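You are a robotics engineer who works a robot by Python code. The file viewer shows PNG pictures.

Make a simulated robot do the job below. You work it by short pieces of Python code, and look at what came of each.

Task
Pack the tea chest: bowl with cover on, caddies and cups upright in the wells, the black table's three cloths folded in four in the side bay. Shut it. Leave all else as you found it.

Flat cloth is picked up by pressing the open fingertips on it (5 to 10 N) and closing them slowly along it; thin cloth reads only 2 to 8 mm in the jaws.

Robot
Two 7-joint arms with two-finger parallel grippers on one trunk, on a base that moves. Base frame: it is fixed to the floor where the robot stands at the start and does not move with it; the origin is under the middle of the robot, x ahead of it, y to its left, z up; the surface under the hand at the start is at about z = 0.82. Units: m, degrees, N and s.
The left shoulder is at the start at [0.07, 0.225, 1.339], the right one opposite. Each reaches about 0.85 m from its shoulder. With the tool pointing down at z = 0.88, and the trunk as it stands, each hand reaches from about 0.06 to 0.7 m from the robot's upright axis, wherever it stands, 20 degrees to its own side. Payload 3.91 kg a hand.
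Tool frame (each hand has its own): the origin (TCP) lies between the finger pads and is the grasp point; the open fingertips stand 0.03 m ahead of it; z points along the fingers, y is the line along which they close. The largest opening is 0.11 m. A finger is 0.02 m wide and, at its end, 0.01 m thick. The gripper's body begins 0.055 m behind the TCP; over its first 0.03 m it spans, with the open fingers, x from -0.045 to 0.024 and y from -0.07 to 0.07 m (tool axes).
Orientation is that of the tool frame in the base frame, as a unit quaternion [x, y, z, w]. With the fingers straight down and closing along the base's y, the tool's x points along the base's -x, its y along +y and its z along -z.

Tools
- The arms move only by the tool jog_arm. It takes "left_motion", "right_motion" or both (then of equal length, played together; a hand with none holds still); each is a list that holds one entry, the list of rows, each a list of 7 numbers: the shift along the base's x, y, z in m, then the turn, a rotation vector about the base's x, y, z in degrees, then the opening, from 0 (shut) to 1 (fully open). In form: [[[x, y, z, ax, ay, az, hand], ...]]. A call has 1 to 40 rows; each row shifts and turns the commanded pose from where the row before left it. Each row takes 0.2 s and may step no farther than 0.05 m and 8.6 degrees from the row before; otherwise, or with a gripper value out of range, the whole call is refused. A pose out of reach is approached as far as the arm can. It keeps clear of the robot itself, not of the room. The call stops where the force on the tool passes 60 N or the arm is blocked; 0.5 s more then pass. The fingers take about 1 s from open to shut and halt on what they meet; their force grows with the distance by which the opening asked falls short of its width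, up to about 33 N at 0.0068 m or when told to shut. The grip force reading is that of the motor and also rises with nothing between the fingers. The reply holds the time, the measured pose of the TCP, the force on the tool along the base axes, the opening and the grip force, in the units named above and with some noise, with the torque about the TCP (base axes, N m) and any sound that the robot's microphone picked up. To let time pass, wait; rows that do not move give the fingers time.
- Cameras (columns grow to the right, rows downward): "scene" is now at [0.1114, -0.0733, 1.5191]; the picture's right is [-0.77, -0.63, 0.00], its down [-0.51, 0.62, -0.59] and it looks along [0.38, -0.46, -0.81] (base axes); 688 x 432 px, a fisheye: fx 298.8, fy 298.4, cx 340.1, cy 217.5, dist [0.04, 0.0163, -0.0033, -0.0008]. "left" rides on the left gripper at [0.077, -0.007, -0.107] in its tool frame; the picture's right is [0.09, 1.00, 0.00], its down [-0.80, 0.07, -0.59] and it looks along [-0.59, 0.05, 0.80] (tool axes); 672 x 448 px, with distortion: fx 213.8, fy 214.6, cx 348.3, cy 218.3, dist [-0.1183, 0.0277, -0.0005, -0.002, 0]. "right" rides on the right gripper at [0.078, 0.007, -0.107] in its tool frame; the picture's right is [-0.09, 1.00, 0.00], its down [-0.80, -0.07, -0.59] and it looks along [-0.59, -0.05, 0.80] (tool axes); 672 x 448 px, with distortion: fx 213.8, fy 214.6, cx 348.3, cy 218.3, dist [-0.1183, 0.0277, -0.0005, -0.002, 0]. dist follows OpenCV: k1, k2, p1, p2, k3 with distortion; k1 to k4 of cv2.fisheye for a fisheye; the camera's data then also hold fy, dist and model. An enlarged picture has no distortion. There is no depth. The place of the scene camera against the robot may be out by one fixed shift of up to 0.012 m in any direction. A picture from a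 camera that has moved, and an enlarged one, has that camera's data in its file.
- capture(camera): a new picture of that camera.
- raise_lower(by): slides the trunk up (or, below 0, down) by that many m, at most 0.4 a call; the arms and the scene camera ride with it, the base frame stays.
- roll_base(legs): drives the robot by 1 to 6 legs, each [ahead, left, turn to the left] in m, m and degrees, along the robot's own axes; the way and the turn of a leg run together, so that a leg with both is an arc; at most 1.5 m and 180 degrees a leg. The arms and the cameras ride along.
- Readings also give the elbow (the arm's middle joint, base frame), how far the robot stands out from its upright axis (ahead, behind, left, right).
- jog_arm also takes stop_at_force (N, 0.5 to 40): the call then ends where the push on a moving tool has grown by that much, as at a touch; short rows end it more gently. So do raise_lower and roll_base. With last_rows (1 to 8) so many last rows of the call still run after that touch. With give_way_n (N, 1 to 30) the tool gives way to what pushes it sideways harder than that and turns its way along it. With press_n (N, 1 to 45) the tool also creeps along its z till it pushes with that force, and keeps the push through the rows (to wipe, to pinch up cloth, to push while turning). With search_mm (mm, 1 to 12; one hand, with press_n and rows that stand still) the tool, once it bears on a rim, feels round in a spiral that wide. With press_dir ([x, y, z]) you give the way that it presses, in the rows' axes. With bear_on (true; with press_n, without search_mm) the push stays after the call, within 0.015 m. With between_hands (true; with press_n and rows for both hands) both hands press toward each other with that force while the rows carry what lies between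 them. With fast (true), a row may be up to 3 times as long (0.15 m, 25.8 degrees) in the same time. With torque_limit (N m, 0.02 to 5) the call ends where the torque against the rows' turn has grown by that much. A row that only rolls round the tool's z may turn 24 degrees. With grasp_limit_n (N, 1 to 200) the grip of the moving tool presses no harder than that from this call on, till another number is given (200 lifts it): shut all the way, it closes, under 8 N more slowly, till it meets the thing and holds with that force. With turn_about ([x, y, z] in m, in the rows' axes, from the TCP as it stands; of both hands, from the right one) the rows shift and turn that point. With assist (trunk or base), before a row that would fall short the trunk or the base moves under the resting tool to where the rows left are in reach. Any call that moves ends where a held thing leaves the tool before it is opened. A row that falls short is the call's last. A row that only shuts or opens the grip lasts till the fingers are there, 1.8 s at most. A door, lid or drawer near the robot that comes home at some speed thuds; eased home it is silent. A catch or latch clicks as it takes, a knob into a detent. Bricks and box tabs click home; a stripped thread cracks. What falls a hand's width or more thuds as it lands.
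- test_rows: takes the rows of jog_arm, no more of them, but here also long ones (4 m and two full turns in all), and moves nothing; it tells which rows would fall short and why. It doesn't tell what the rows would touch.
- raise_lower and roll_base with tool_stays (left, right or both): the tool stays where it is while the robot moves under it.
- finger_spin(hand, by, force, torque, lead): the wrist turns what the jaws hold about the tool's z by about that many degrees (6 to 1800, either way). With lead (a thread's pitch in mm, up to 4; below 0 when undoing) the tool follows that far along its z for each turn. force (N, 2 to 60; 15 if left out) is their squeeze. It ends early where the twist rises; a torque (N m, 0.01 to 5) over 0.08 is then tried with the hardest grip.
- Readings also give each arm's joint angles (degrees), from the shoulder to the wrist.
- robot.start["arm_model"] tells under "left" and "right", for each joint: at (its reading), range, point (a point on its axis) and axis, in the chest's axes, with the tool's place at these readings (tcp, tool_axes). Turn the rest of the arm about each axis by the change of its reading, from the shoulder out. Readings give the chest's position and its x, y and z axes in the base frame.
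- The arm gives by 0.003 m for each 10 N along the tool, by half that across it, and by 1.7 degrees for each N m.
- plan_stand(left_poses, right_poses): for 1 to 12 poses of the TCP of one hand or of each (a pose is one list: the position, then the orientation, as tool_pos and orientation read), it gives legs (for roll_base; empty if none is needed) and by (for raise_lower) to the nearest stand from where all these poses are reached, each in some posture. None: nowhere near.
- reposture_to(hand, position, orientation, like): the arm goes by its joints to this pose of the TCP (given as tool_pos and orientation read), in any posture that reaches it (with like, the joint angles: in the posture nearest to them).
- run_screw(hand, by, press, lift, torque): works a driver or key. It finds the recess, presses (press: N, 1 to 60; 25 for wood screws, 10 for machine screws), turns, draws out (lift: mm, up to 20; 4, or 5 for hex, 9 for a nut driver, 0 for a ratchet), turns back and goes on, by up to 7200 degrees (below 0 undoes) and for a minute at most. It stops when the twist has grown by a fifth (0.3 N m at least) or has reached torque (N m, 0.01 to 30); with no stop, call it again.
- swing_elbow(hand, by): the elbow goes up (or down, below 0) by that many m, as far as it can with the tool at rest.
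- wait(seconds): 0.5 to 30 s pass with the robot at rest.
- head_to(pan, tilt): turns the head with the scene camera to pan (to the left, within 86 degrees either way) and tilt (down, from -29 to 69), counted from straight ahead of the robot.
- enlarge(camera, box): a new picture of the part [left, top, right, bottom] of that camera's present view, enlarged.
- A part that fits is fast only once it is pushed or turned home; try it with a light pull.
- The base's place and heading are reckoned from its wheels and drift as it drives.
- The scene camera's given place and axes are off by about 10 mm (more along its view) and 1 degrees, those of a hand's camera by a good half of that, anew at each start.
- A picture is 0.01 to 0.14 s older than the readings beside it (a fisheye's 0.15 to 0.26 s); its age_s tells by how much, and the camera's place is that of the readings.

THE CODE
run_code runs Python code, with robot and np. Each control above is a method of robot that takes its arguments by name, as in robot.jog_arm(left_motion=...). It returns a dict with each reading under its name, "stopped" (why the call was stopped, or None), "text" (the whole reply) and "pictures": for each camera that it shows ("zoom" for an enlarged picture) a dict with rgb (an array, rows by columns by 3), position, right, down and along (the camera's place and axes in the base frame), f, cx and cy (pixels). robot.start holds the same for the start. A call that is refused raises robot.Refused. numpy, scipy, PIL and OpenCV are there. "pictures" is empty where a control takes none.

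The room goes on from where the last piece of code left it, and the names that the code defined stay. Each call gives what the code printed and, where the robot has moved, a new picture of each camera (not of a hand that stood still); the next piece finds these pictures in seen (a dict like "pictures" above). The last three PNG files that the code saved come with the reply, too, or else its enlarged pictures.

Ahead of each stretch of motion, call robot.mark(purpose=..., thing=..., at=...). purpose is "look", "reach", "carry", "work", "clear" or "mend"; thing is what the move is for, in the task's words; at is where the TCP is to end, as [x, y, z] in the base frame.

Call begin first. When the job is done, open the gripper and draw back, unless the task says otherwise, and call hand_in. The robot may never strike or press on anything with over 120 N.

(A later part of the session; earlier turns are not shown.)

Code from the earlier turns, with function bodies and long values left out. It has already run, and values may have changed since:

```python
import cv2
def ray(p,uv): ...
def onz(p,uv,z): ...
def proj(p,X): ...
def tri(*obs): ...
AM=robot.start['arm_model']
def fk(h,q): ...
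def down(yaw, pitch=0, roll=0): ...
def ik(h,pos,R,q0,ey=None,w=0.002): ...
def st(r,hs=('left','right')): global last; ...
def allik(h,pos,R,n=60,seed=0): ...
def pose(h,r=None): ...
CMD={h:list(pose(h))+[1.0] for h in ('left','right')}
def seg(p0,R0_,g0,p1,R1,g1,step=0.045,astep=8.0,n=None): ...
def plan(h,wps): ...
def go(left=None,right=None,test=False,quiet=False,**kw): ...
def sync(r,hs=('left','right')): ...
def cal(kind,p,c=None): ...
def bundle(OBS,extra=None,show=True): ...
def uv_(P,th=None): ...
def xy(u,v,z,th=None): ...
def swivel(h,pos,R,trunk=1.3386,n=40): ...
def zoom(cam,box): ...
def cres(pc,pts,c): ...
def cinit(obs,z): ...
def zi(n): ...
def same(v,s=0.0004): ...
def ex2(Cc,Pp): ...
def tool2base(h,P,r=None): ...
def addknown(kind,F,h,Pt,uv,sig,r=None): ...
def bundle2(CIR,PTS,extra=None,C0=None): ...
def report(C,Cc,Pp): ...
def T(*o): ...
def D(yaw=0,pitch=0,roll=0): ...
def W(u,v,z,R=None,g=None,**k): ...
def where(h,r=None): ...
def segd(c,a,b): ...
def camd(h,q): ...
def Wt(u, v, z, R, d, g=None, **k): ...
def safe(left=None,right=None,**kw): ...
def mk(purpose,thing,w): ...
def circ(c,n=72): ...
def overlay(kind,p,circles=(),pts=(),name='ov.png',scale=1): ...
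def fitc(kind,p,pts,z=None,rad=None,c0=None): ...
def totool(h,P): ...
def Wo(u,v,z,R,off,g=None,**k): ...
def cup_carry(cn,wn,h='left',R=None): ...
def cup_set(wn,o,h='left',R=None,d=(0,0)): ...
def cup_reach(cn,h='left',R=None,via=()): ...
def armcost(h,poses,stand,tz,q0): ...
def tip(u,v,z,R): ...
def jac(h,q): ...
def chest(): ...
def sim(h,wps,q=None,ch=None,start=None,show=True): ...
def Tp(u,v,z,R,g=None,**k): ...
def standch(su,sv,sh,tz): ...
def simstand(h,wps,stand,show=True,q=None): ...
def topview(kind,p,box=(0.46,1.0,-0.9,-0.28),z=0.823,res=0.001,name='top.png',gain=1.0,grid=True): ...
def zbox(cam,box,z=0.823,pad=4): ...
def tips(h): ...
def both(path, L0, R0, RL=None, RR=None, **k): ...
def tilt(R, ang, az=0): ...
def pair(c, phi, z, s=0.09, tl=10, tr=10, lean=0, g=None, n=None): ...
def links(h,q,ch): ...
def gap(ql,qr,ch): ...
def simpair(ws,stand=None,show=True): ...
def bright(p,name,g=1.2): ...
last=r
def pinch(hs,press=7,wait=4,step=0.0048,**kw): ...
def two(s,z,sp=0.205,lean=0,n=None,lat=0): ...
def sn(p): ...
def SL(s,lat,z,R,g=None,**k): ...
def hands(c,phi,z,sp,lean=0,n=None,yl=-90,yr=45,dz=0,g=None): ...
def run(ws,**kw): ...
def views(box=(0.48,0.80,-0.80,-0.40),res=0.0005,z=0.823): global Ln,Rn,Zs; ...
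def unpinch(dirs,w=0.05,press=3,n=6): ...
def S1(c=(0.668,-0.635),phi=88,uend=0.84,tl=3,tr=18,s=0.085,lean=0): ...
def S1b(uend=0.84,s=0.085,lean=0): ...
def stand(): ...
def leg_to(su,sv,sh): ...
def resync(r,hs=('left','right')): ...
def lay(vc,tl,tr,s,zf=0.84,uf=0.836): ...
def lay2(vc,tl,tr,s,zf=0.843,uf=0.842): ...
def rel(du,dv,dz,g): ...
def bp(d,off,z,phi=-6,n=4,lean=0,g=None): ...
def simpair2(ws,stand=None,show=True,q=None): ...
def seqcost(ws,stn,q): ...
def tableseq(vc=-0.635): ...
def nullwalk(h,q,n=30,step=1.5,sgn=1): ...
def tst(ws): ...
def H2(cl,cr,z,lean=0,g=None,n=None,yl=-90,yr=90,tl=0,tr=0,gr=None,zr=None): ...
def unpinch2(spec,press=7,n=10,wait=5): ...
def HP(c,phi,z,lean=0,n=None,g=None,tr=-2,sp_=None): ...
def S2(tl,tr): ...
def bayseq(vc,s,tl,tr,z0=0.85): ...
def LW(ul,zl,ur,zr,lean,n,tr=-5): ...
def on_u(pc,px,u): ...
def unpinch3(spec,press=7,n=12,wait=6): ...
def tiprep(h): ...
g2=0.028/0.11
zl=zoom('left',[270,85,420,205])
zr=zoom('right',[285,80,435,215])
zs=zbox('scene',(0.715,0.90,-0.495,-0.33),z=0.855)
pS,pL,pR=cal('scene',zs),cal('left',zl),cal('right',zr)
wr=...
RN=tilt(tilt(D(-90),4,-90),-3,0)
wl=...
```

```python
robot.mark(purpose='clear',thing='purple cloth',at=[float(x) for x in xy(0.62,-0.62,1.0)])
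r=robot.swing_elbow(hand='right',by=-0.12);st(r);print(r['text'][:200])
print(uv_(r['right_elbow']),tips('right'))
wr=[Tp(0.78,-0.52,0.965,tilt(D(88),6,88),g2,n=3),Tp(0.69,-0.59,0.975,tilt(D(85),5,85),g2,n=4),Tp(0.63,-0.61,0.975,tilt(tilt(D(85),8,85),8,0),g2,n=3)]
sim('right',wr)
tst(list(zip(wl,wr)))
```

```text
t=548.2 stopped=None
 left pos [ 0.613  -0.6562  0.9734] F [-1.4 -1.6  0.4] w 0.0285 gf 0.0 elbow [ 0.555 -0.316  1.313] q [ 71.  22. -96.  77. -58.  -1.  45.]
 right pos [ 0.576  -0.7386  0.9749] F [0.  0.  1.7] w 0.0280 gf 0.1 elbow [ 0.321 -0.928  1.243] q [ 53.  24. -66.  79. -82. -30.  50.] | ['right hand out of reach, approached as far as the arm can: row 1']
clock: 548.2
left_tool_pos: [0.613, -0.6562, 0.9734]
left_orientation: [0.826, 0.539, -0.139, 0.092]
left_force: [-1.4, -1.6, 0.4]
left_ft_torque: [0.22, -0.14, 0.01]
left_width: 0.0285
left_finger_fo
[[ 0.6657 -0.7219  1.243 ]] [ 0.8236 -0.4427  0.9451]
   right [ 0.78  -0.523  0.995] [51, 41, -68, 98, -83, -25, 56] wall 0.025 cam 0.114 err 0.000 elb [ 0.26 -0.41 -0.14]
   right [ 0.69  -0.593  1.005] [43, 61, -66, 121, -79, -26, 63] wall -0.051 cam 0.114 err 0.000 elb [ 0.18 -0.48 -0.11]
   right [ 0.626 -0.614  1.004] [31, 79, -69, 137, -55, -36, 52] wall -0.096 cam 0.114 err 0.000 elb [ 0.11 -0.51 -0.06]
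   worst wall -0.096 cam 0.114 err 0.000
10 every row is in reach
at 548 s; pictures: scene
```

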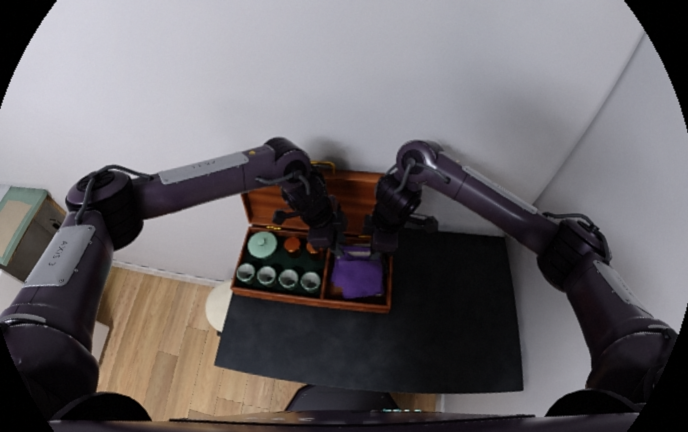

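```python
print(AM['right']['range'])
h='right';o,Rb=chest();q=np.array(last['right_joint angles'],float);x0,R0,P,J=jac(h,q)
for i in range(40):
    x,Rq,P,J=jac(h,q);n=np.linalg.svd(J)[2][-1]
    e1=jac(h,q+n)[2][3][2]-P[3][2] if i==0 else -(n@prev)
    if e1>0:n=-n
    prev=n;q=q+n*8
    for it in range(4):
        x,Rq,P,J=jac(h,q);e=np.r_[x0-x,cv2.Rodrigues(R0@Rq.T)[0].ravel()];q+=np.degrees(np.linalg.pinv(J)@e)
    if i%2==0: print(q.round(0),uv_(Rb@P[3]+o).round(3),np.round(min(camd(h,q)),3))
```

```text
[[-66.0, 170.0], [-23.0, 147.0], [-147.0, 147.0], [2.0, 144.0], [-84.0, 84.0], [-115.0, 115.0], [-172.0, 172.0]]
[ 50.  23. -61.  78. -85. -34.  48.] [[ 0.66  -0.714  1.231]] 0.114
[ 44.  20. -50.  77. -90. -42.  45.] [[ 0.645 -0.701  1.208]] 0.114
[ 39.  15. -40.  75. -95. -50.  43.] [[ 0.629 -0.683  1.188]] 0.114
[  35.   10.  -30.   73. -100.  -59.   41.] [[ 0.615 -0.661  1.172]] 0.112
[  32.    5.  -21.   70. -106.  -68.   40.] [[ 0.603 -0.635  1.162]] 0.101
[  31.   -1.  -12.   67. -113.  -77.   42.] [[ 0.596 -0.609  1.159]] 0.091
[  31.   -6.   -6.   63. -122.  -84.   47.] [[ 0.597 -0.587  1.162]] 0.085
[  34.   -9.   -2.   58. -133.  -89.   55.] [[ 0.603 -0.572  1.17 ]] 0.085
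[  36.  -10.   -1.   54. -143.  -92.   66.] [[ 0.611 -0.563  1.179]] 0.088
[  38.  -12.   -1.   49. -153.  -94.   77.] [[ 0.618 -0.556  1.188]] 0.094
[  40.  -13.   -2.   46. -163.  -96.   89.] [[ 0.623 -0.55   1.195]] 0.101
[  41.  -13.   -4.   44. -173.  -97.  101.] [[ 0.626 -0.544  1.199]] 0.109
[  41.  -14.   -7.   43. -182.  -97.  113.] [[ 0.625 -0.54   1.201]] 0.114
[  40.  -15.  -10.   45. -192.  -96.  125.] [[ 0.621 -0.536  1.199]] 0.114
[  39.  -15.  -12.   48. -202.  -95.  137.] [[ 0.614 -0.533  1.194]] 0.114
[  36.  -16.  -14.   51. -212.  -93.  148.] [[ 0.605 -0.531  1.187]] 0.114
[  34.  -17.  -14.   56. -222.  -91.  159.] [[ 0.593 -0.528  1.179]] 0.114
[  31.  -18.  -13.   61. -232.  -87.  169.] [[ 0.579 -0.522  1.173]] 0.114
[  28.  -21.   -9.   65. -242.  -81.  176.] [[ 0.564 -0.509  1.17 ]] 0.114
[  26.  -27.   -2.   69. -251.  -73.  179.] [[ 0.55  -0.488  1.175]] 0.114
at 548 s; pictures: none, as the robot has not moved
```

```python
h='right';o,Rb=chest();q0=np.array(last['right_joint angles'],float)
def ik_(h,p,R,q):
    q=np.array(q,float);pt=Rb.T@(np.array(p)-o);Rt=Rb.T@R.as_matrix()
    for it in range(60):
        x,Rq,P,J=jac(h,q);e=np.r_[pt-x,0.3*cv2.Rodrigues(Rt@Rq.T)[0].ravel()];J[3:]*=0.3
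        q+=np.clip(np.degrees(J.T@np.linalg.solve(J@J.T+1e-5*np.eye(6),e)),-5,5)
    return q,np.linalg.norm(e)
def jpath(h,qa,qb):
    for t in np.linspace(0,1,9):
        x,Rq,P,J=jac(h,qa+(qb-qa)*t)
        f=lambda v: uv_(Rb@v+o)[0].round(3)
        print('%.2f'%t,'tip',f(x+Rq@[0,0,0.03]),'cam',f(x+Rq@[0.088,0,-0.115]),'wrist',f(P[5]),'elb',f(P[3]))
for yaw,ln in ((90,15),(60,20)):
    wp=Tp(0.65,-0.63,0.985,tilt(tilt(D(yaw),8,90),ln,0),g2)
    q1,e=ik_(h,wp['p'],wp['R'],[-5,12,-30,112,-10,-70,-20]);print(yaw,ln,q1.round(0),e)
    jpath(h,q0,q1)
```

```text
90 15 [-24. -45.  40. 139. -50. -86. -91.] 5.495323605393213e-16
0.00 tip [ 0.821 -0.44   0.947] cam [ 0.82  -0.545  1.081] wrist [ 0.82  -0.466  1.166] elb [ 0.668 -0.719  1.243]
0.12 tip [ 0.795 -0.316  0.999] cam [ 0.813 -0.45   1.101] wrist [ 0.781 -0.402  1.201] elb [ 0.644 -0.68   1.201]
0.25 tip [ 0.787 -0.24   1.075] cam [ 0.81  -0.393  1.145] wrist [ 0.755 -0.375  1.246] elb [ 0.609 -0.642  1.166]
0.38 tip [ 0.804 -0.222  1.148] cam [ 0.817 -0.385  1.192] wrist [ 0.746 -0.385  1.283] elb [ 0.565 -0.605  1.141]
0.50 tip [ 0.839 -0.26   1.187] cam [ 0.828 -0.426  1.217] wrist [ 0.747 -0.425  1.299] elb [ 0.515 -0.57   1.127]
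0.62 tip [ 0.865 -0.341  1.176] cam [ 0.825 -0.502  1.21 ] wrist [ 0.742 -0.484  1.289] elb [ 0.463 -0.536  1.125]
0.75 tip [ 0.853 -0.444  1.12 ] cam [ 0.79  -0.591  1.177] wrist [ 0.718 -0.55   1.258] elb [ 0.413 -0.504  1.137]
0.88 tip [ 0.781 -0.547  1.044] cam [ 0.718 -0.674  1.137] wrist [ 0.668 -0.612  1.221] elb [ 0.368 -0.473  1.162]
1.00 tip [ 0.65  -0.63   0.985] cam [ 0.616 -0.737  1.112] wrist [ 0.594 -0.661  1.195] elb [ 0.333 -0.444  1.197]
60 20 [-25. -48.  44. 140. -54. -78. -63.] 2.3551386880256624e-16
0.00 tip [ 0.821 -0.44   0.947] cam [ 0.82  -0.545  1.081] wrist [ 0.82  -0.466  1.166] elb [ 0.668 -0.719  1.243]
0.12 tip [ 0.79  -0.31   1.003] cam [ 0.806 -0.448  1.102] wrist [ 0.78  -0.4    1.204] elb [ 0.644 -0.678  1.201]
0.25 tip [ 0.779 -0.231  1.085] cam [ 0.798 -0.389  1.144] wrist [ 0.754 -0.374  1.251] elb [ 0.608 -0.638  1.165]
0.38 tip [ 0.796 -0.213  1.162] cam [ 0.802 -0.381  1.187] wrist [ 0.746 -0.386  1.288] elb [ 0.562 -0.599  1.14 ]
0.50 tip [ 0.834 -0.253  1.204] cam [ 0.812 -0.421  1.207] wrist [ 0.746 -0.429  1.302] elb [ 0.511 -0.562  1.128]
0.62 tip [ 0.864 -0.336  1.192] cam [ 0.806 -0.495  1.193] wrist [ 0.74  -0.49   1.288] elb [ 0.458 -0.526  1.129]
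0.75 tip [ 0.855 -0.442  1.132] cam [ 0.764 -0.583  1.153] wrist [ 0.712 -0.556  1.252] elb [ 0.408 -0.492  1.144]
0.88 tip [ 0.784 -0.546  1.049] cam [ 0.679 -0.665  1.111] wrist [ 0.655 -0.616  1.213] elb [ 0.365 -0.461  1.172]
1.00 tip [ 0.65  -0.63   0.985] cam [ 0.563 -0.726  1.095] wrist [ 0.576 -0.661  1.19 ] elb [ 0.332 -0.431  1.21 ]
at 548 s; pictures: none, as the robot has not moved
```

```python
print([ (k,v) for k,v in last.items() if k not in('text','pictures') and not k.startswith(('left','right'))])
HU,HZ,RB,A0=0.908,0.862,0.2231,4.9
def bar(th): a=np.radians(th+A0);return HU-RB*np.cos(a),HZ+RB*np.sin(a)
def lidw(th,p,dep=0.008,v=-0.2935,g=None,yaw=0,**k):
    R=tilt(tilt(D(-90),yaw,-90),p,0);u,z=bar(th);d=uv_(R.apply([0,0,1]))[0]
    return Tp(u+d[0]*dep,v+d[1]*dep,z+d[2]*dep,R,g,**k)
o,Rb=chest()
for du,dv in ((-0.10,0.08),(-0.13,0.08)):
    d=xy(du,dv,0);ch=(o+d,Rb);print('shift',du,dv)
    st_l=(CMD['left'][0]+d,CMD['left'][1]);st_r=(CMD['right'][0]+d,CMD['right'][1])
    wl=[Tp(0.80,-0.29,1.06,tilt(tilt(D(-90),8,-90),20,0)),lidw(99.6,30,-0.05),lidw(99.6,30)]+[lidw(th,30+28*(99.6-th)/99.6) for th in (80,60,40,20,0)]
    sim('left',wl,ch=ch,start=st_l)
    RNr=tilt(tilt(D(90),4,90),-3,0)
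    sim('right',[Tp(0.738,-0.402,0.88,RNr),Tp(0.738,-0.402,0.832,RNr),Tp(0.74,-0.38,0.832,RNr),Tp(0.735,-0.39,0.90,RNr),Tp(0.62,-0.47,0.93,RNr)],ch=ch,start=st_r)
```

```text
[('stopped', None), ('clock', 548.2), ('trunk travel left (down, up)', [-0.902, 0.038]), ('robot x, y, heading', [0.137, -0.5226, -17.5]), ('stands out', [0.57, 0.26, 0.39, 0.41]), ('chest position', [0.1418, -0.5236, 1.4064]), ('chest axes', [[0.9539, -0.3001, -0.0047], [0.3001, 0.9539, 0.0002], [0.0044, -0.0015, 1.0]]), ('head pan, tilt', [0.0, 55.0])]
shift -0.1 0.08
   left [ 0.79  -0.286  1.088] [84, 19, -95, 84, -65, -17, 54] wall 0.571 cam 0.114 err 0.000 elb [ 0.36  0.3  -0.03]
   left [ 0.924 -0.294  1.147] [91, -1, -98, 48, -62, -14, 42] wall 0.537 cam 0.114 err 0.000 elb [0.37 0.2  0.  ]
   left [ 0.953 -0.294  1.097] [85, -11, -103, 27, -55, -9, 33] wall 0.537 cam 0.114 err 0.000 elb [ 0.36  0.15 -0.03]
   left [ 0.875 -0.294  1.102] [87, 9, -101, 70, -57, -28, 50] wall 0.536 cam 0.114 err 0.000 elb [ 0.36  0.25 -0.02]
   left [ 0.799 -0.293  1.081] [84, 16, -104, 91, -56, -44, 61] wall 0.536 cam 0.114 err 0.000 elb [ 0.36  0.29 -0.03]
   left [ 0.734 -0.294  1.035] [80, 17, -112, 101, -49, -59, 65] wall 0.536 cam 0.114 err 0.000 elb [ 0.35  0.3  -0.06]
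   left [ 0.688 -0.294  0.969] [78, 10, -129, 100, -31, -70, 66] wall 0.536 cam 0.114 err 0.000 elb [ 0.35  0.27 -0.08]
   left [ 0.667 -0.294  0.893] [71, -2, -146, 87, -18, -74, 71] wall 0.536 cam 0.114 err 0.000 elb [ 0.34  0.2  -0.11]
   worst wall 0.536 cam 0.114 err 0.000
   right [ 0.74  -0.404  0.91 ] [51, 23, -70, 64, -75, -27, 36] wall 0.194 cam 0.114 err 0.000 elb [ 0.29 -0.32 -0.17]
   right [ 0.74  -0.404  0.862] [49, 19, -72, 55, -67, -26, 29] wall 0.212 cam 0.114 err 0.000 elb [ 0.29 -0.3  -0.18]
   right [ 0.742 -0.382  0.862] [50, 15, -73, 51, -67, -27, 30] wall 0.232 cam 0.114 err 0.000 elb [ 0.3  -0.28 -0.18]
   right [ 0.737 -0.392  0.93 ] [52, 22, -68, 66, -79, -28, 40] wall 0.197 cam 0.114 err 0.000 elb [ 0.3  -0.32 -0.17]
   right [ 0.622 -0.472  0.96 ] [41, 46, -64, 104, -83, -29, 54] wall 0.082 cam 0.114 err 0.000 elb [ 0.22 -0.43 -0.16]
   worst wall 0.082 cam 0.114 err 0.000
shift -0.13 0.08
   left [ 0.79  -0.286  1.088] [85, 15, -96, 76, -63, -14, 50] wall 0.571 cam 0.114 err 0.000 elb [ 0.36  0.29 -0.03]
   left [ 0.924 -0.294  1.147] [90, -9, -101, 31, -60, -8, 35] wall 0.537 cam 0.114 err 0.000 elb [ 0.36  0.16 -0.  ]
   left [ 0.953 -0.294  1.097] [83, -20, -113, 10, -52, 3, 32] wall 0.536 cam 0.114 err 0.012 elb [ 0.34  0.11 -0.04]
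   left [ 0.875 -0.294  1.102] [85, 5, -98, 60, -55, -27, 43] wall 0.537 cam 0.114 err 0.000 elb [ 0.37  0.24 -0.03]
   left [ 0.799 -0.293  1.081] [82, 15, -101, 85, -53, -42, 54] wall 0.536 cam 0.114 err 0.000 elb [ 0.36  0.29 -0.04]
   left [ 0.734 -0.294  1.035] [79, 18, -110, 96, -44, -57, 57] wall 0.536 cam 0.114 err 0.000 elb [ 0.35  0.3  -0.06]
   left [ 0.688 -0.294  0.969] [77, 12, -128, 96, -25, -66, 57] wall 0.536 cam 0.113 err 0.000 elb [ 0.35  0.27 -0.08]
   left [ 0.667 -0.294  0.893] [71, 0, -144, 84, -10, -70, 61] wall 0.536 cam 0.113 err 0.000 elb [ 0.34  0.22 -0.11]
   worst wall 0.525 cam 0.113 err 0.013
   right [ 0.74  -0.404  0.91 ] [55, 19, -70, 54, -74, -25, 31] wall 0.216 cam 0.114 err 0.000 elb [ 0.31 -0.3  -0.16]
   right [ 0.74  -0.404  0.862] [53, 14, -73, 43, -67, -23, 24] wall 0.239 cam 0.114 err 0.000 elb [ 0.31 -0.28 -0.17]
   right [ 0.742 -0.382  0.862] [54, 10, -73, 39, -66, -23, 24] wall 0.261 cam 0.114 err 0.000 elb [ 0.31 -0.26 -0.17]
   right [ 0.737 -0.392  0.93 ] [55, 18, -69, 57, -77, -26, 35] wall 0.217 cam 0.114 err 0.000 elb [ 0.31 -0.3  -0.16]
   right [ 0.622 -0.472  0.96 ] [44, 44, -65, 98, -83, -28, 51] wall 0.093 cam 0.114 err 0.000 elb [ 0.23 -0.42 -0.16]
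   worst wall 0.093 cam 0.114 err 0.000
at 548 s; pictures: none, as the robot has not moved
```

```python
zs=zoom('scene',[100,250,500,432]);bright(zs,'a.png',1.6)
pS=cal('scene',zs)
p=robot.capture(camera='scene')['pictures']['scene'];pc=cal('scene',p)
for px in [(285,410),(300,388),(345,386),(395,392)]:
    print(px,[uv_(onz(pc,px,z))[0].round(3) for z in (0.15,0.35)])
```

```text
(285, 410) [array([ 0.392, -0.163,  0.15 ]), array([ 0.406, -0.196,  0.35 ])]
(300, 388) [array([ 0.503, -0.215,  0.15 ]), array([ 0.501, -0.241,  0.35 ])]
(345, 386) [array([ 0.538, -0.414,  0.15 ]), array([ 0.531, -0.412,  0.35 ])]
(395, 392) [array([ 0.528, -0.64 ,  0.15 ]), array([ 0.523, -0.607,  0.35 ])]
at 548 s; pictures: a.png
```

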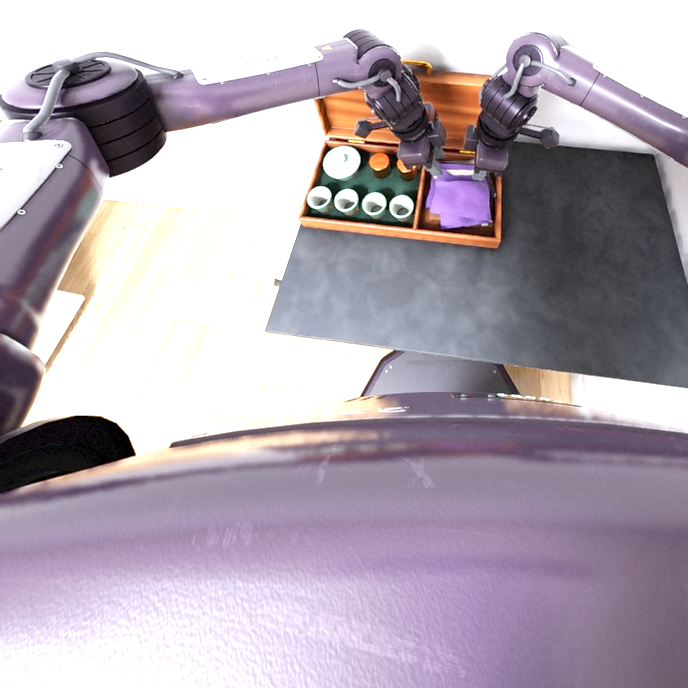

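```python
L=leg_to(0.25,-0.338,6.1);print(L)
robot.mark(purpose='reach',thing='purple cloth',at=[float(x) for x in xy(0.739,-0.357,0.975)])
r=robot.roll_base(legs=[L]);st(r);sync(r)
print(tips('left'),tips('right'),stand())
zs=zbox('scene',(0.68,1.0,-0.53,-0.06),z=0.93);bright(zs,'a.png',1.1)
bx=(0.68,0.93,-0.53,-0.29)
Rn=robot.capture(camera='right')['pictures']['right']
topview('right',Rn,name='b.png',res=0.0004,box=bx,gain=1.5,z=0.8615)
topview('right',Rn,name='c.png',res=0.0004,box=bx,gain=1.5,z=0.831)
```

```text
[-0.07518114752757968, 0.09452425644476814, 0.0]
t=550.0 stopped=None
 left pos [ 0.5691 -0.544   0.9739] F [-1.4 -2.1 -1.1] w 0.0285 gf 0.0 elbow [ 0.512 -0.205  1.313] q [ 71.  22. -96.  77. -58.  -1.  45.]
 right pos [ 0.5323 -0.6268  0.9754] F [ 0.7  1.  -0.2] w 0.0280 gf 0.1 elbow [ 0.277 -0.816  1.244] q [ 53.  24. -66.  79. -82. -30.  50.] | []
[ 0.7393 -0.2806  0.9456] [ 0.7388 -0.3577  0.9456] (np.float64(0.2523), np.float64(-0.3392), 5.9)
at 550 s; pictures: scene, right, left, a.png, b.png, c.png
```

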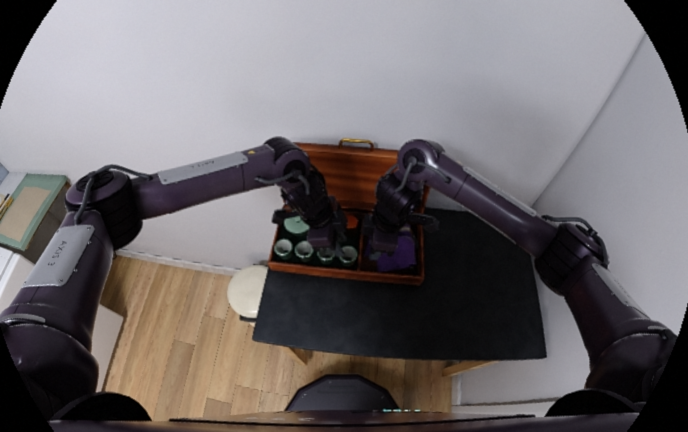

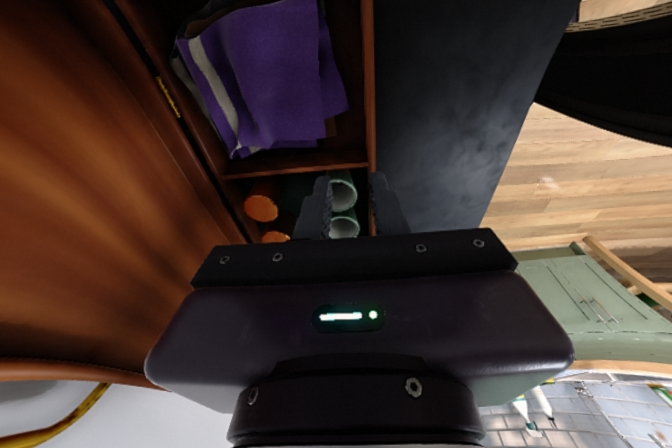

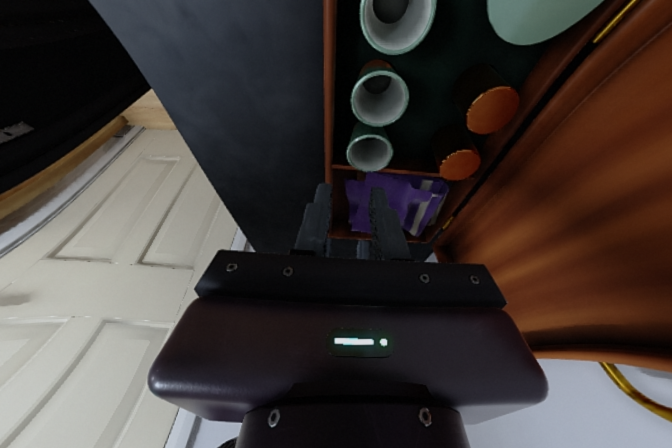

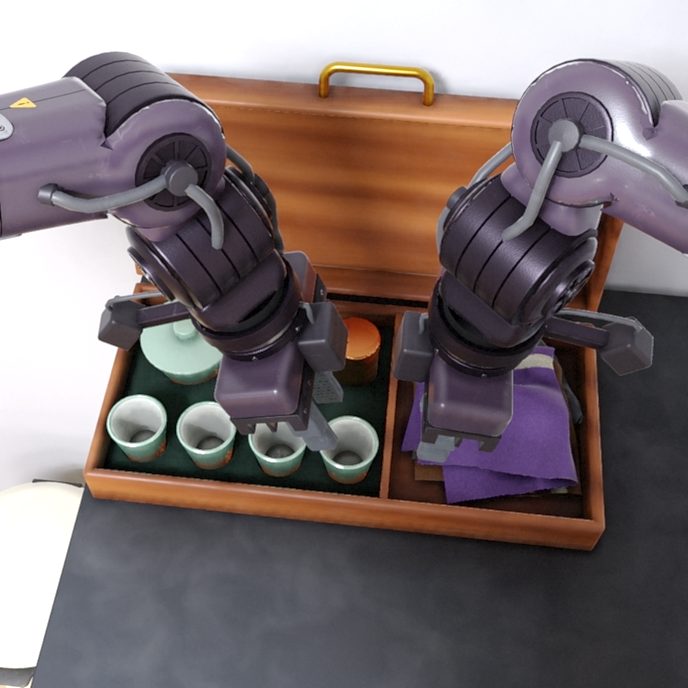

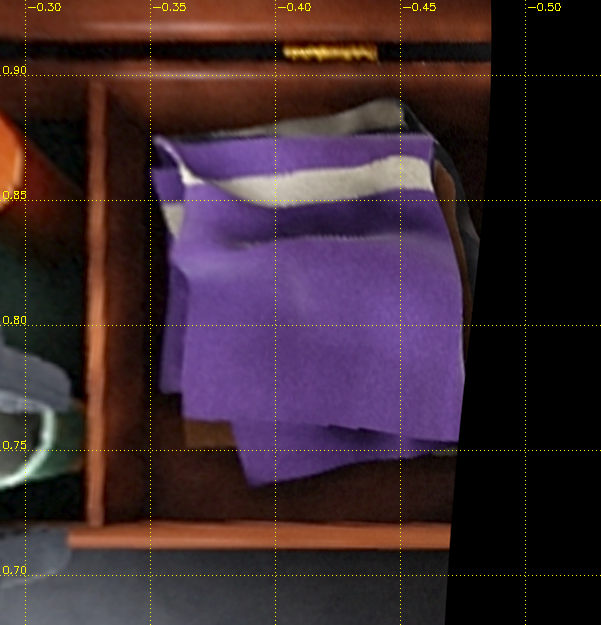

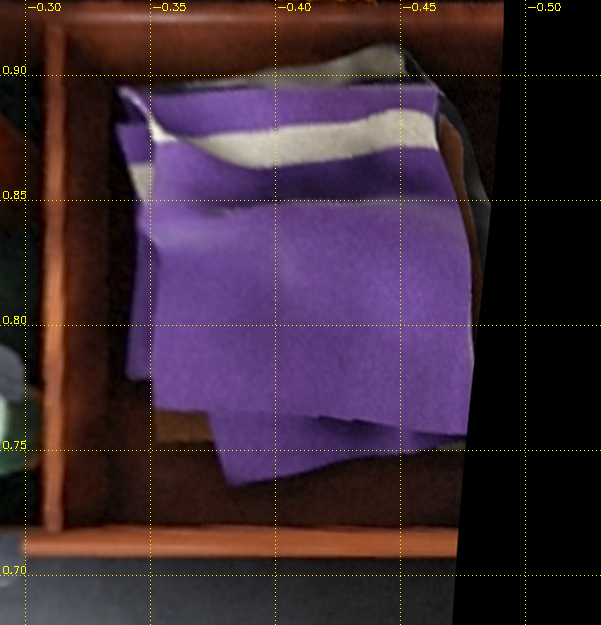

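```python
zh=zoom('scene',[325,122,390,172]);bright(zh,'a.png',1.0)
zl=zoom('left',[560,330,672,440]);bright(zl,'b.png',1.2)
zr=zoom('right',[0,350,140,448]);bright(zr,'c.png',1.2)
```

```text
at 550 s; pictures: a.png, b.png, c.png
```

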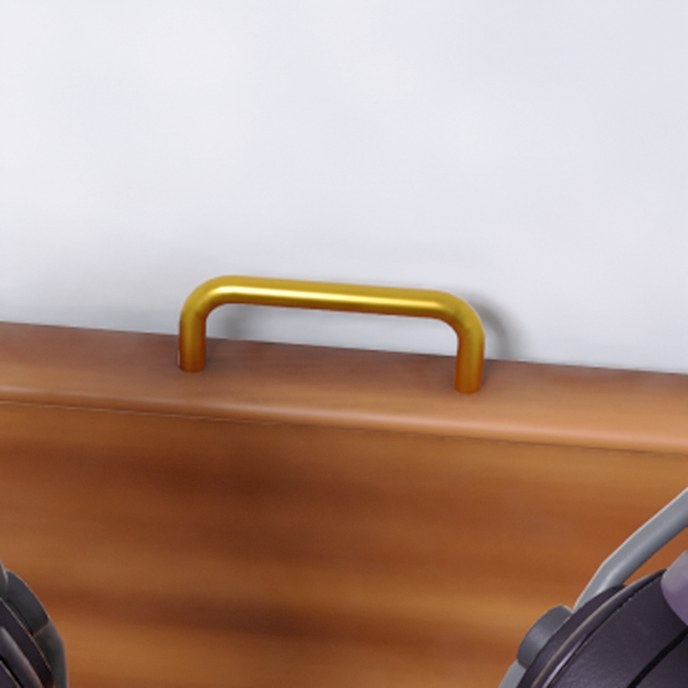

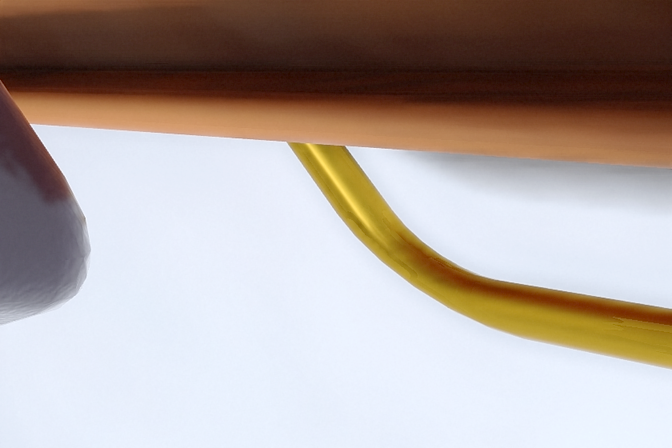

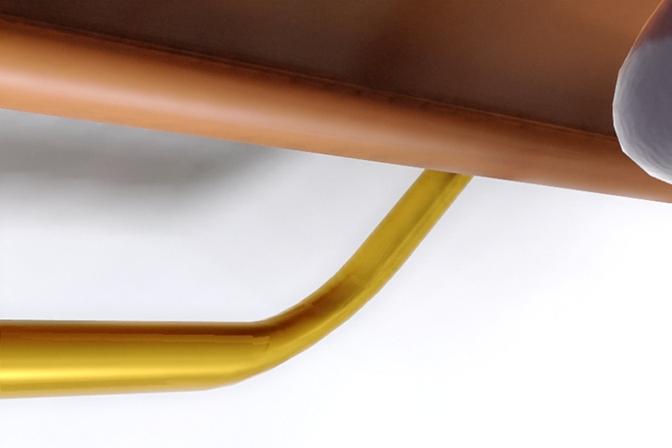

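```python
pH,pL,pR=cal('scene',zh),cal('left',zl),cal('right',zr)
def line(pc,px):
    o=uv_(np.array(pc['position']))[0];d=uv_(ray(pc,px))[0];return o,d
def atu(pc,px,u):
    o,d=line(pc,px);return (o+d*(u-o[0])/d[0]).round(4)
for u in (0.955,0.964,0.973):
    print(u,'scene',atu(pH,(335,296),u),'L',atu(pL,(620,328),u),atu(pL,(520,305),u),'R',atu(pR,(50,358),u),atu(pR,(200,355),u))
print('posts',atu(pH,(191,366),0.961),atu(pH,(467,387),0.961),'L post',atu(pL,(320,145),0.962),'R post',atu(pR,(447,175),0.962))
print('dia',atu(pL,(620,300),0.964),atu(pL,(620,356),0.964))
```

```text
0.955 scene [ 0.955  -0.295   1.0904] L [ 0.955 -0.304  1.08 ] [ 0.955  -0.3145  1.0794] R [ 0.955  -0.2944  1.08  ] [ 0.955  -0.2761  1.0799]
0.964 scene [ 0.964  -0.2946  1.0825] L [ 0.964  -0.31    1.0811] [ 0.964  -0.321   1.0805] R [ 0.964  -0.2881  1.08  ] [ 0.964  -0.269   1.0799]
0.973 scene [ 0.973  -0.2943  1.0745] L [ 0.973  -0.3161  1.0823] [ 0.973  -0.3275  1.0816] R [ 0.973  -0.2818  1.0799] [ 0.973  -0.262   1.0799]
posts [ 0.961  -0.2541  1.055 ] [ 0.961  -0.3344  1.0549] L post [ 0.962  -0.3352  1.0591] R post [ 0.962  -0.2518  1.0558]
dia [ 0.964  -0.3077  1.0774] [ 0.964  -0.3124  1.0849]
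at 550 s; pictures: none, as the robot has not moved
```

```python
RB,A0=0.226,5.2
RNr=tilt(tilt(D(90),3,90),-3,0)
gh=0.02/0.11
wr=[Tp(0.742,-0.382,0.905,tilt(D(90),5,90),0.1,n=3),Tp(0.742,-0.393,0.865,RNr,0.0,n=3),Tp(0.7415,-0.393,0.837,RNr,0.0,n=3)]
wl=[Tp(0.76,-0.272,1.01,tilt(tilt(D(-90),16,-90),10,0),gh,n=3),Tp(0.815,-0.28,1.085,tilt(tilt(D(-90),13,-90),21,0),gh,n=3),Tp(0.895,-0.288,1.125,tilt(tilt(D(-90),10,-90),32,0),gh,n=3)]
sim('left',wl);sim('right',wr)
if tst(list(zip(wl,wr))):
    mk('reach','purple cloth',wr[-1])
    r=safe(left=wl,right=wr)
    print(tips('left'),tips('right'))
    zr=zoom('right',[250,90,450,260]);bright(zr,'a.png',1.6)
    zs=zbox('scene',(0.70,0.90,-0.50,-0.32),z=0.85);bright(zs,'b.png',1.1)
```

```text
left [ 0.755 -0.264  1.038] [77, 26, -95, 88, -60, -9, 50] wall 0.613 cam 0.114 err 0.000 elb [ 0.34  0.34 -0.06]
   left [ 0.805 -0.273  1.112] [85, 24, -92, 88, -63, -15, 52] wall 0.599 cam 0.114 err 0.000 elb [ 0.35  0.33 -0.03]
   left [ 0.879 -0.283  1.15 ] [88, 17, -94, 78, -58, -19, 46] wall 0.580 cam 0.114 err 0.000 elb [ 0.36  0.3  -0.01]
   worst wall 0.580 cam 0.114 err 0.000
   right [ 0.742 -0.385  0.935] [51, 25, -69, 74, -77, -30, 42] wall 0.186 cam 0.114 err 0.000 elb [ 0.29 -0.33 -0.17]
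   right [ 0.744 -0.395  0.895] [50, 22, -71, 63, -74, -29, 36] wall 0.205 cam 0.114 err 0.000 elb [ 0.29 -0.32 -0.18]
   right [ 0.743 -0.395  0.867] [49, 20, -73, 58, -69, -28, 32] wall 0.215 cam 0.114 err 0.000 elb [ 0.29 -0.31 -0.18]
   worst wall 0.186 cam 0.114 err 0.000
9 every row is in reach
t=553.0 stopped=None
 left pos [ 0.6927 -0.6117  1.1493] F [-1.5 -0.5  0.8] w 0.0205 gf 0.1 elbow [ 0.527 -0.231  1.398] q [ 89.  18. -94.  80. -58. -20.  47.]
 right pos [ 0.523  -0.6604  0.8666] F [ 0.1 -0.4  1.4] w 0.0000 gf 26.0 elbow [ 0.283 -0.799  1.233] q [ 52.  21. -80.  61. -67. -23.  37.] | ["left joints allow a turn about the tool's z of: [250.0, -230.0]", "right joints allow a turn about the tool's z of: [260.0, -250.0]"]
[ 0.8952 -0.2883  1.1242] [ 0.7421 -0.394   0.8367]
at 553 s; pictures: scene, right, left, a.png, b.png
```

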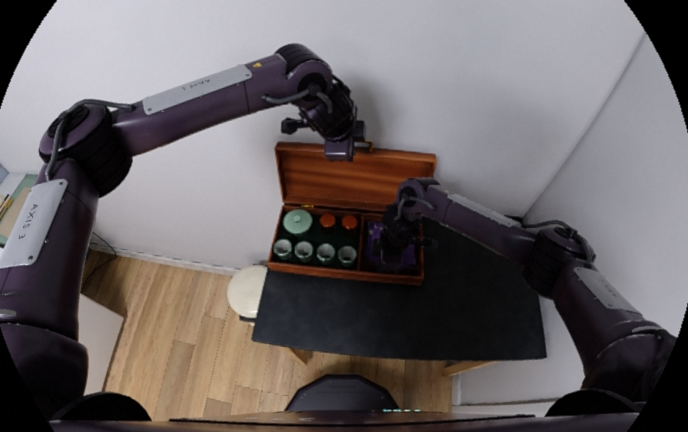

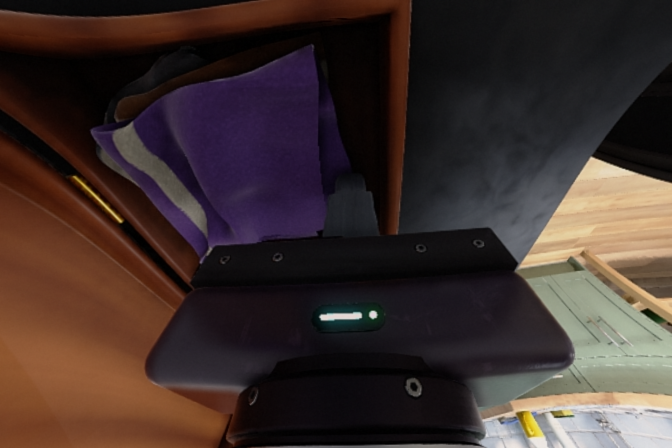

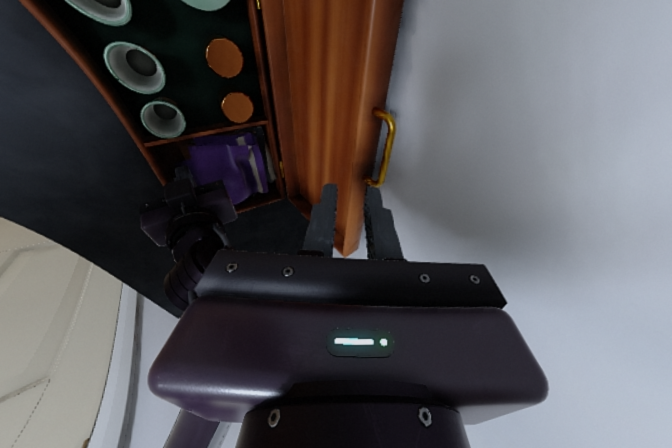

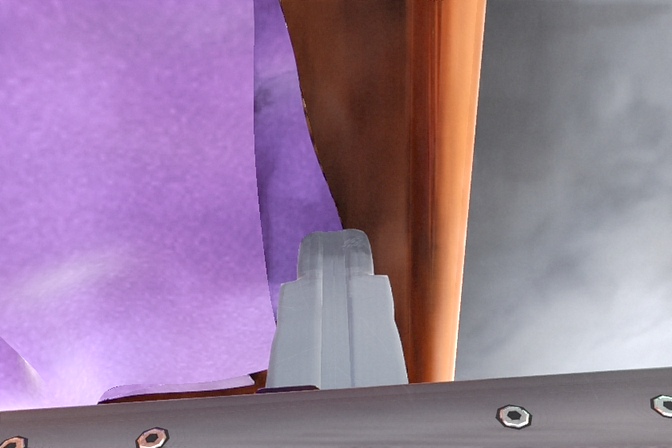

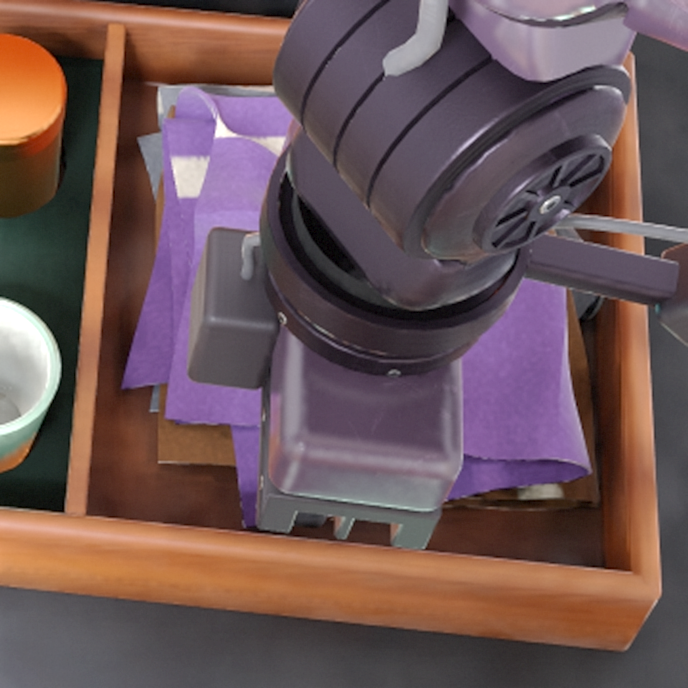

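```python
d=xy(0.007,0.023,0)/6
rows=[[0,0,0,0,0,0,0]]*4+[[float(d[0]),float(d[1]),0,0,0,0,0]]*6
robot.mark(purpose='work',thing='purple cloth',at=[float(x) for x in xy(0.749,-0.371,0.86)])
r=robot.jog_arm(right_motion=[rows],press_n=4,press_dir=[0,0,-1]);st(r,('right',));sync(r,('right',));CMD['right'][2]=0.0
print(tips('right'))
zr=zoom('right',[180,30,450,260]);bright(zr,'a.png',1.6)
zl=zoom('left',[140,110,290,230]);bright(zl,'b.png',1.8)
```

```text
t=555.4 stopped=None
 right pos [ 0.5386 -0.6426  0.8621] F [-0.9 -2.8  3.3] w 0.0000 gf 25.3 elbow [ 0.298 -0.776  1.232] q [ 53.  16. -80.  54. -67. -23.  36.] | ["right joints allow a turn about the tool's z of: [250.0, -250.0]"]
[ 0.7493 -0.3716  0.8322]
at 555 s; pictures: scene, right, a.png, b.png
```

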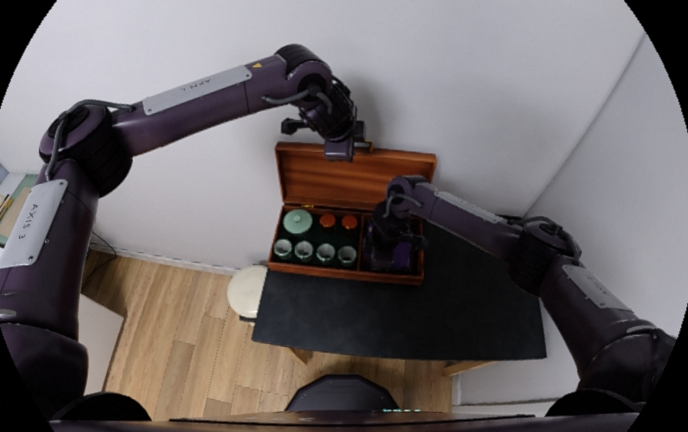

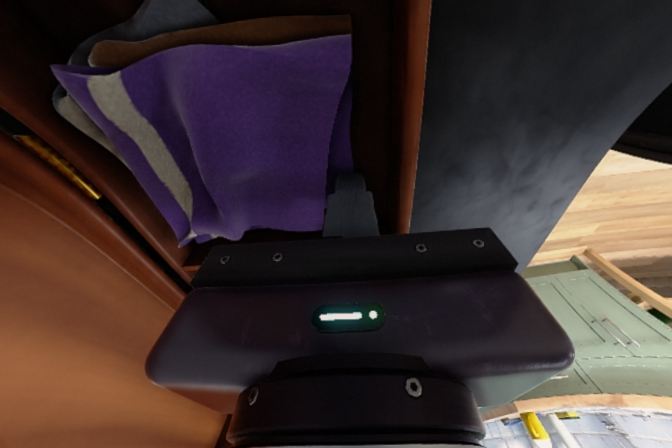

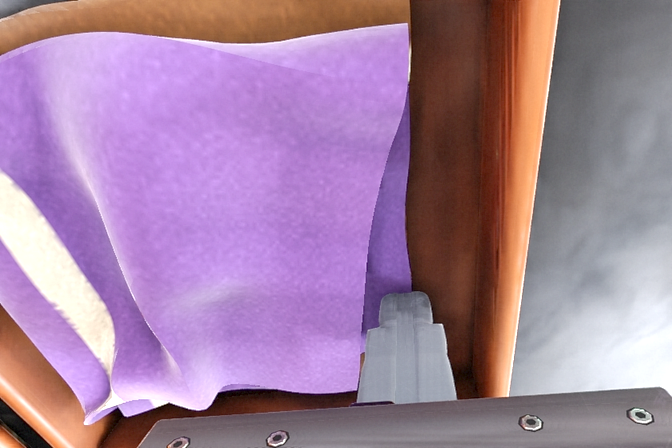

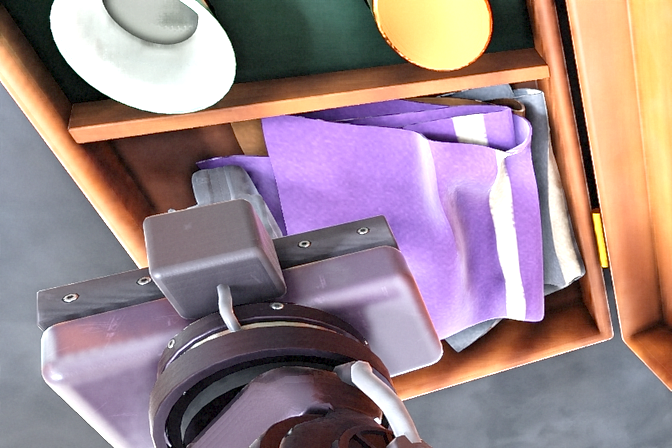

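```python
wr=[Tp(0.749,-0.372,0.852,RNr,0.0,n=2),Tp(0.745,-0.385,0.90,RNr,0.0,n=2),Tp(0.685,-0.45,0.92,tilt(D(90),0,90),0.25,n=3),Tp(0.625,-0.495,0.92,tilt(tilt(D(85),0,90),4,0),0.5,n=3)]
sim('right',wr)
mk('clear','purple cloth',wr[-1])
r=safe(right=wr);print(tips('right'),uv_(r['right_elbow']))
zs=zbox('scene',(0.715,0.90,-0.495,-0.33),z=0.855);bright(zs,'a.png',1.1)
zl=zoom('left',[140,110,290,230]);bright(zl,'b.png',1.6)
zs2=zbox('scene',(0.70,0.91,-0.34,-0.08),z=0.87);bright(zs2,'c.png',1.0)
```

```text
right [ 0.751 -0.374  0.882] [54, 17, -79, 57, -69, -23, 38] wall 0.229 cam 0.114 err 0.000 elb [ 0.31 -0.29 -0.17]
   right [ 0.747 -0.387  0.93 ] [56, 23, -76, 68, -77, -24, 44] wall 0.200 cam 0.114 err 0.000 elb [ 0.31 -0.32 -0.15]
   right [ 0.685 -0.45   0.95 ] [52, 39, -76, 94, -80, -29, 54] wall 0.121 cam 0.114 err 0.000 elb [ 0.26 -0.4  -0.15]
   right [ 0.623 -0.495  0.95 ] [45, 53, -76, 112, -74, -36, 61] wall 0.062 cam 0.114 err 0.000 elb [ 0.21 -0.45 -0.13]
   worst wall 0.062 cam 0.114 err 0.000
t=558.6 stopped=None
 right pos [ 0.373  -0.7034  0.9491] F [ 0.7 -1.  -0.7] w 0.0555 gf 0.0 elbow [ 0.177 -0.911  1.295] q [ 55.  53. -89. 112. -69. -33.  64.] | ["right joints allow a turn about the tool's z of: [110.0, -250.0]"]
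[ 0.6254 -0.4952  0.9192] [[ 0.5269 -0.7639  1.295 ]]
at 559 s; pictures: scene, right, a.png, b.png, c.png
```

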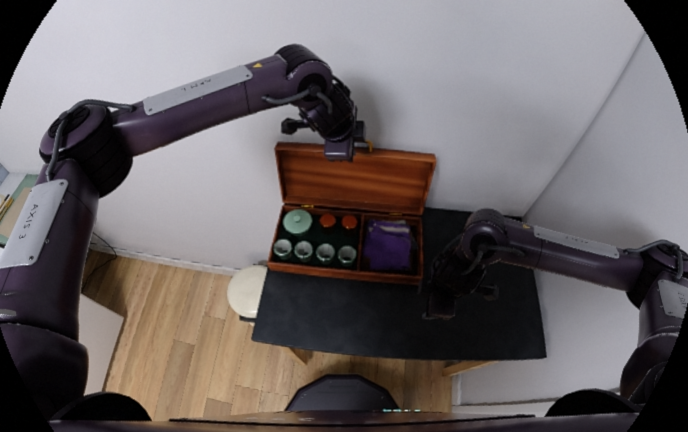

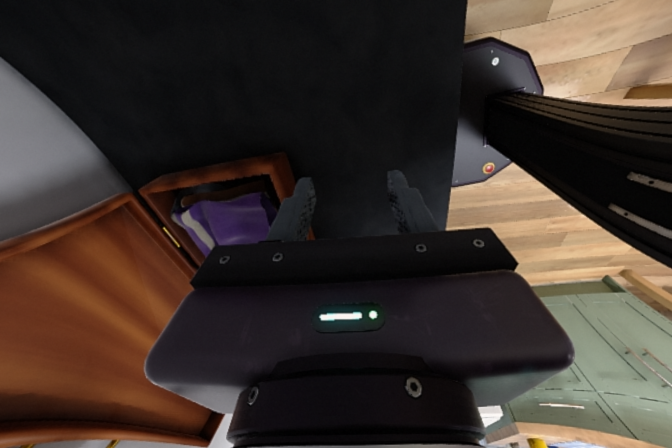

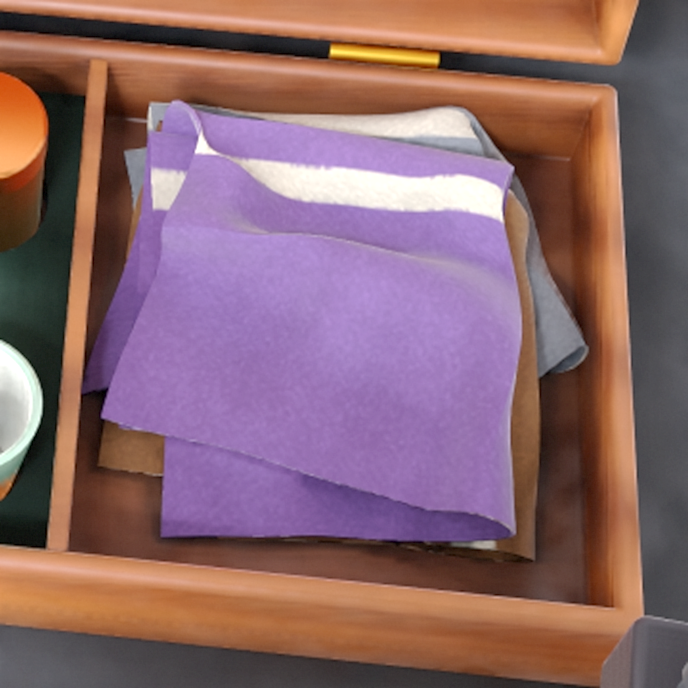

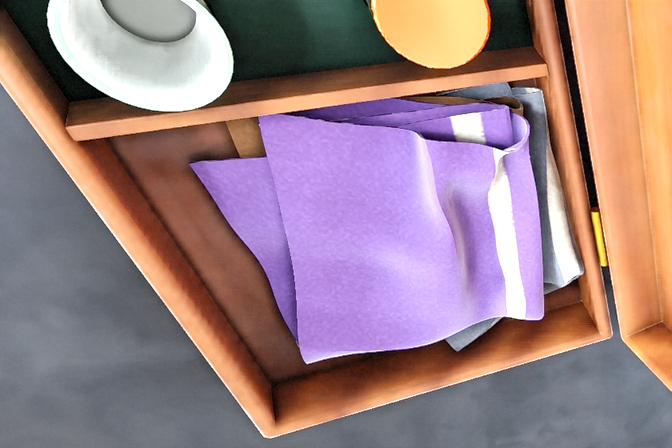

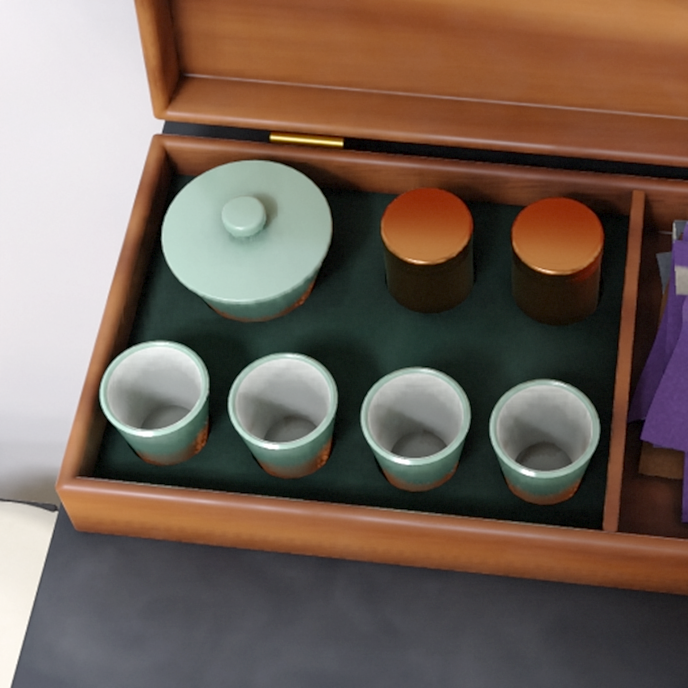

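```python
pS,pL=cal('scene',zs),cal('left',zl)
print('top corner',T((pS,(102,419)),(pL,(260,117))))
print('2nd corner',T((pS,(161,537)),(pL,(190,164))))
print('4th corner',np.round(uv_(onz(pS,(83,393),0.840)),4))
print('fold corner',T((pS,(514,533)),(pL,(305,361))))
print('back right',T((pS,(513,168)),(pL,(543,319))))
zh2=zoom('left',[330,90,430,200]);bright(zh2,'a.png',1.3)
```

```text
top corner (array([ 0.776 , -0.3407,  0.8382]), [0.0015, 0.0015])
2nd corner (array([ 0.7415, -0.3615,  0.8284]), [0.0007, 0.0007])
4th corner [[ 0.7827 -0.3328  0.84  ]]
fold corner (array([ 0.7442, -0.4667,  0.85  ]), [0.0001, 0.0001])
back right (array([ 0.8654, -0.4663,  0.8685]), [0.0011, 0.0011])
at 559 s; pictures: a.png
```

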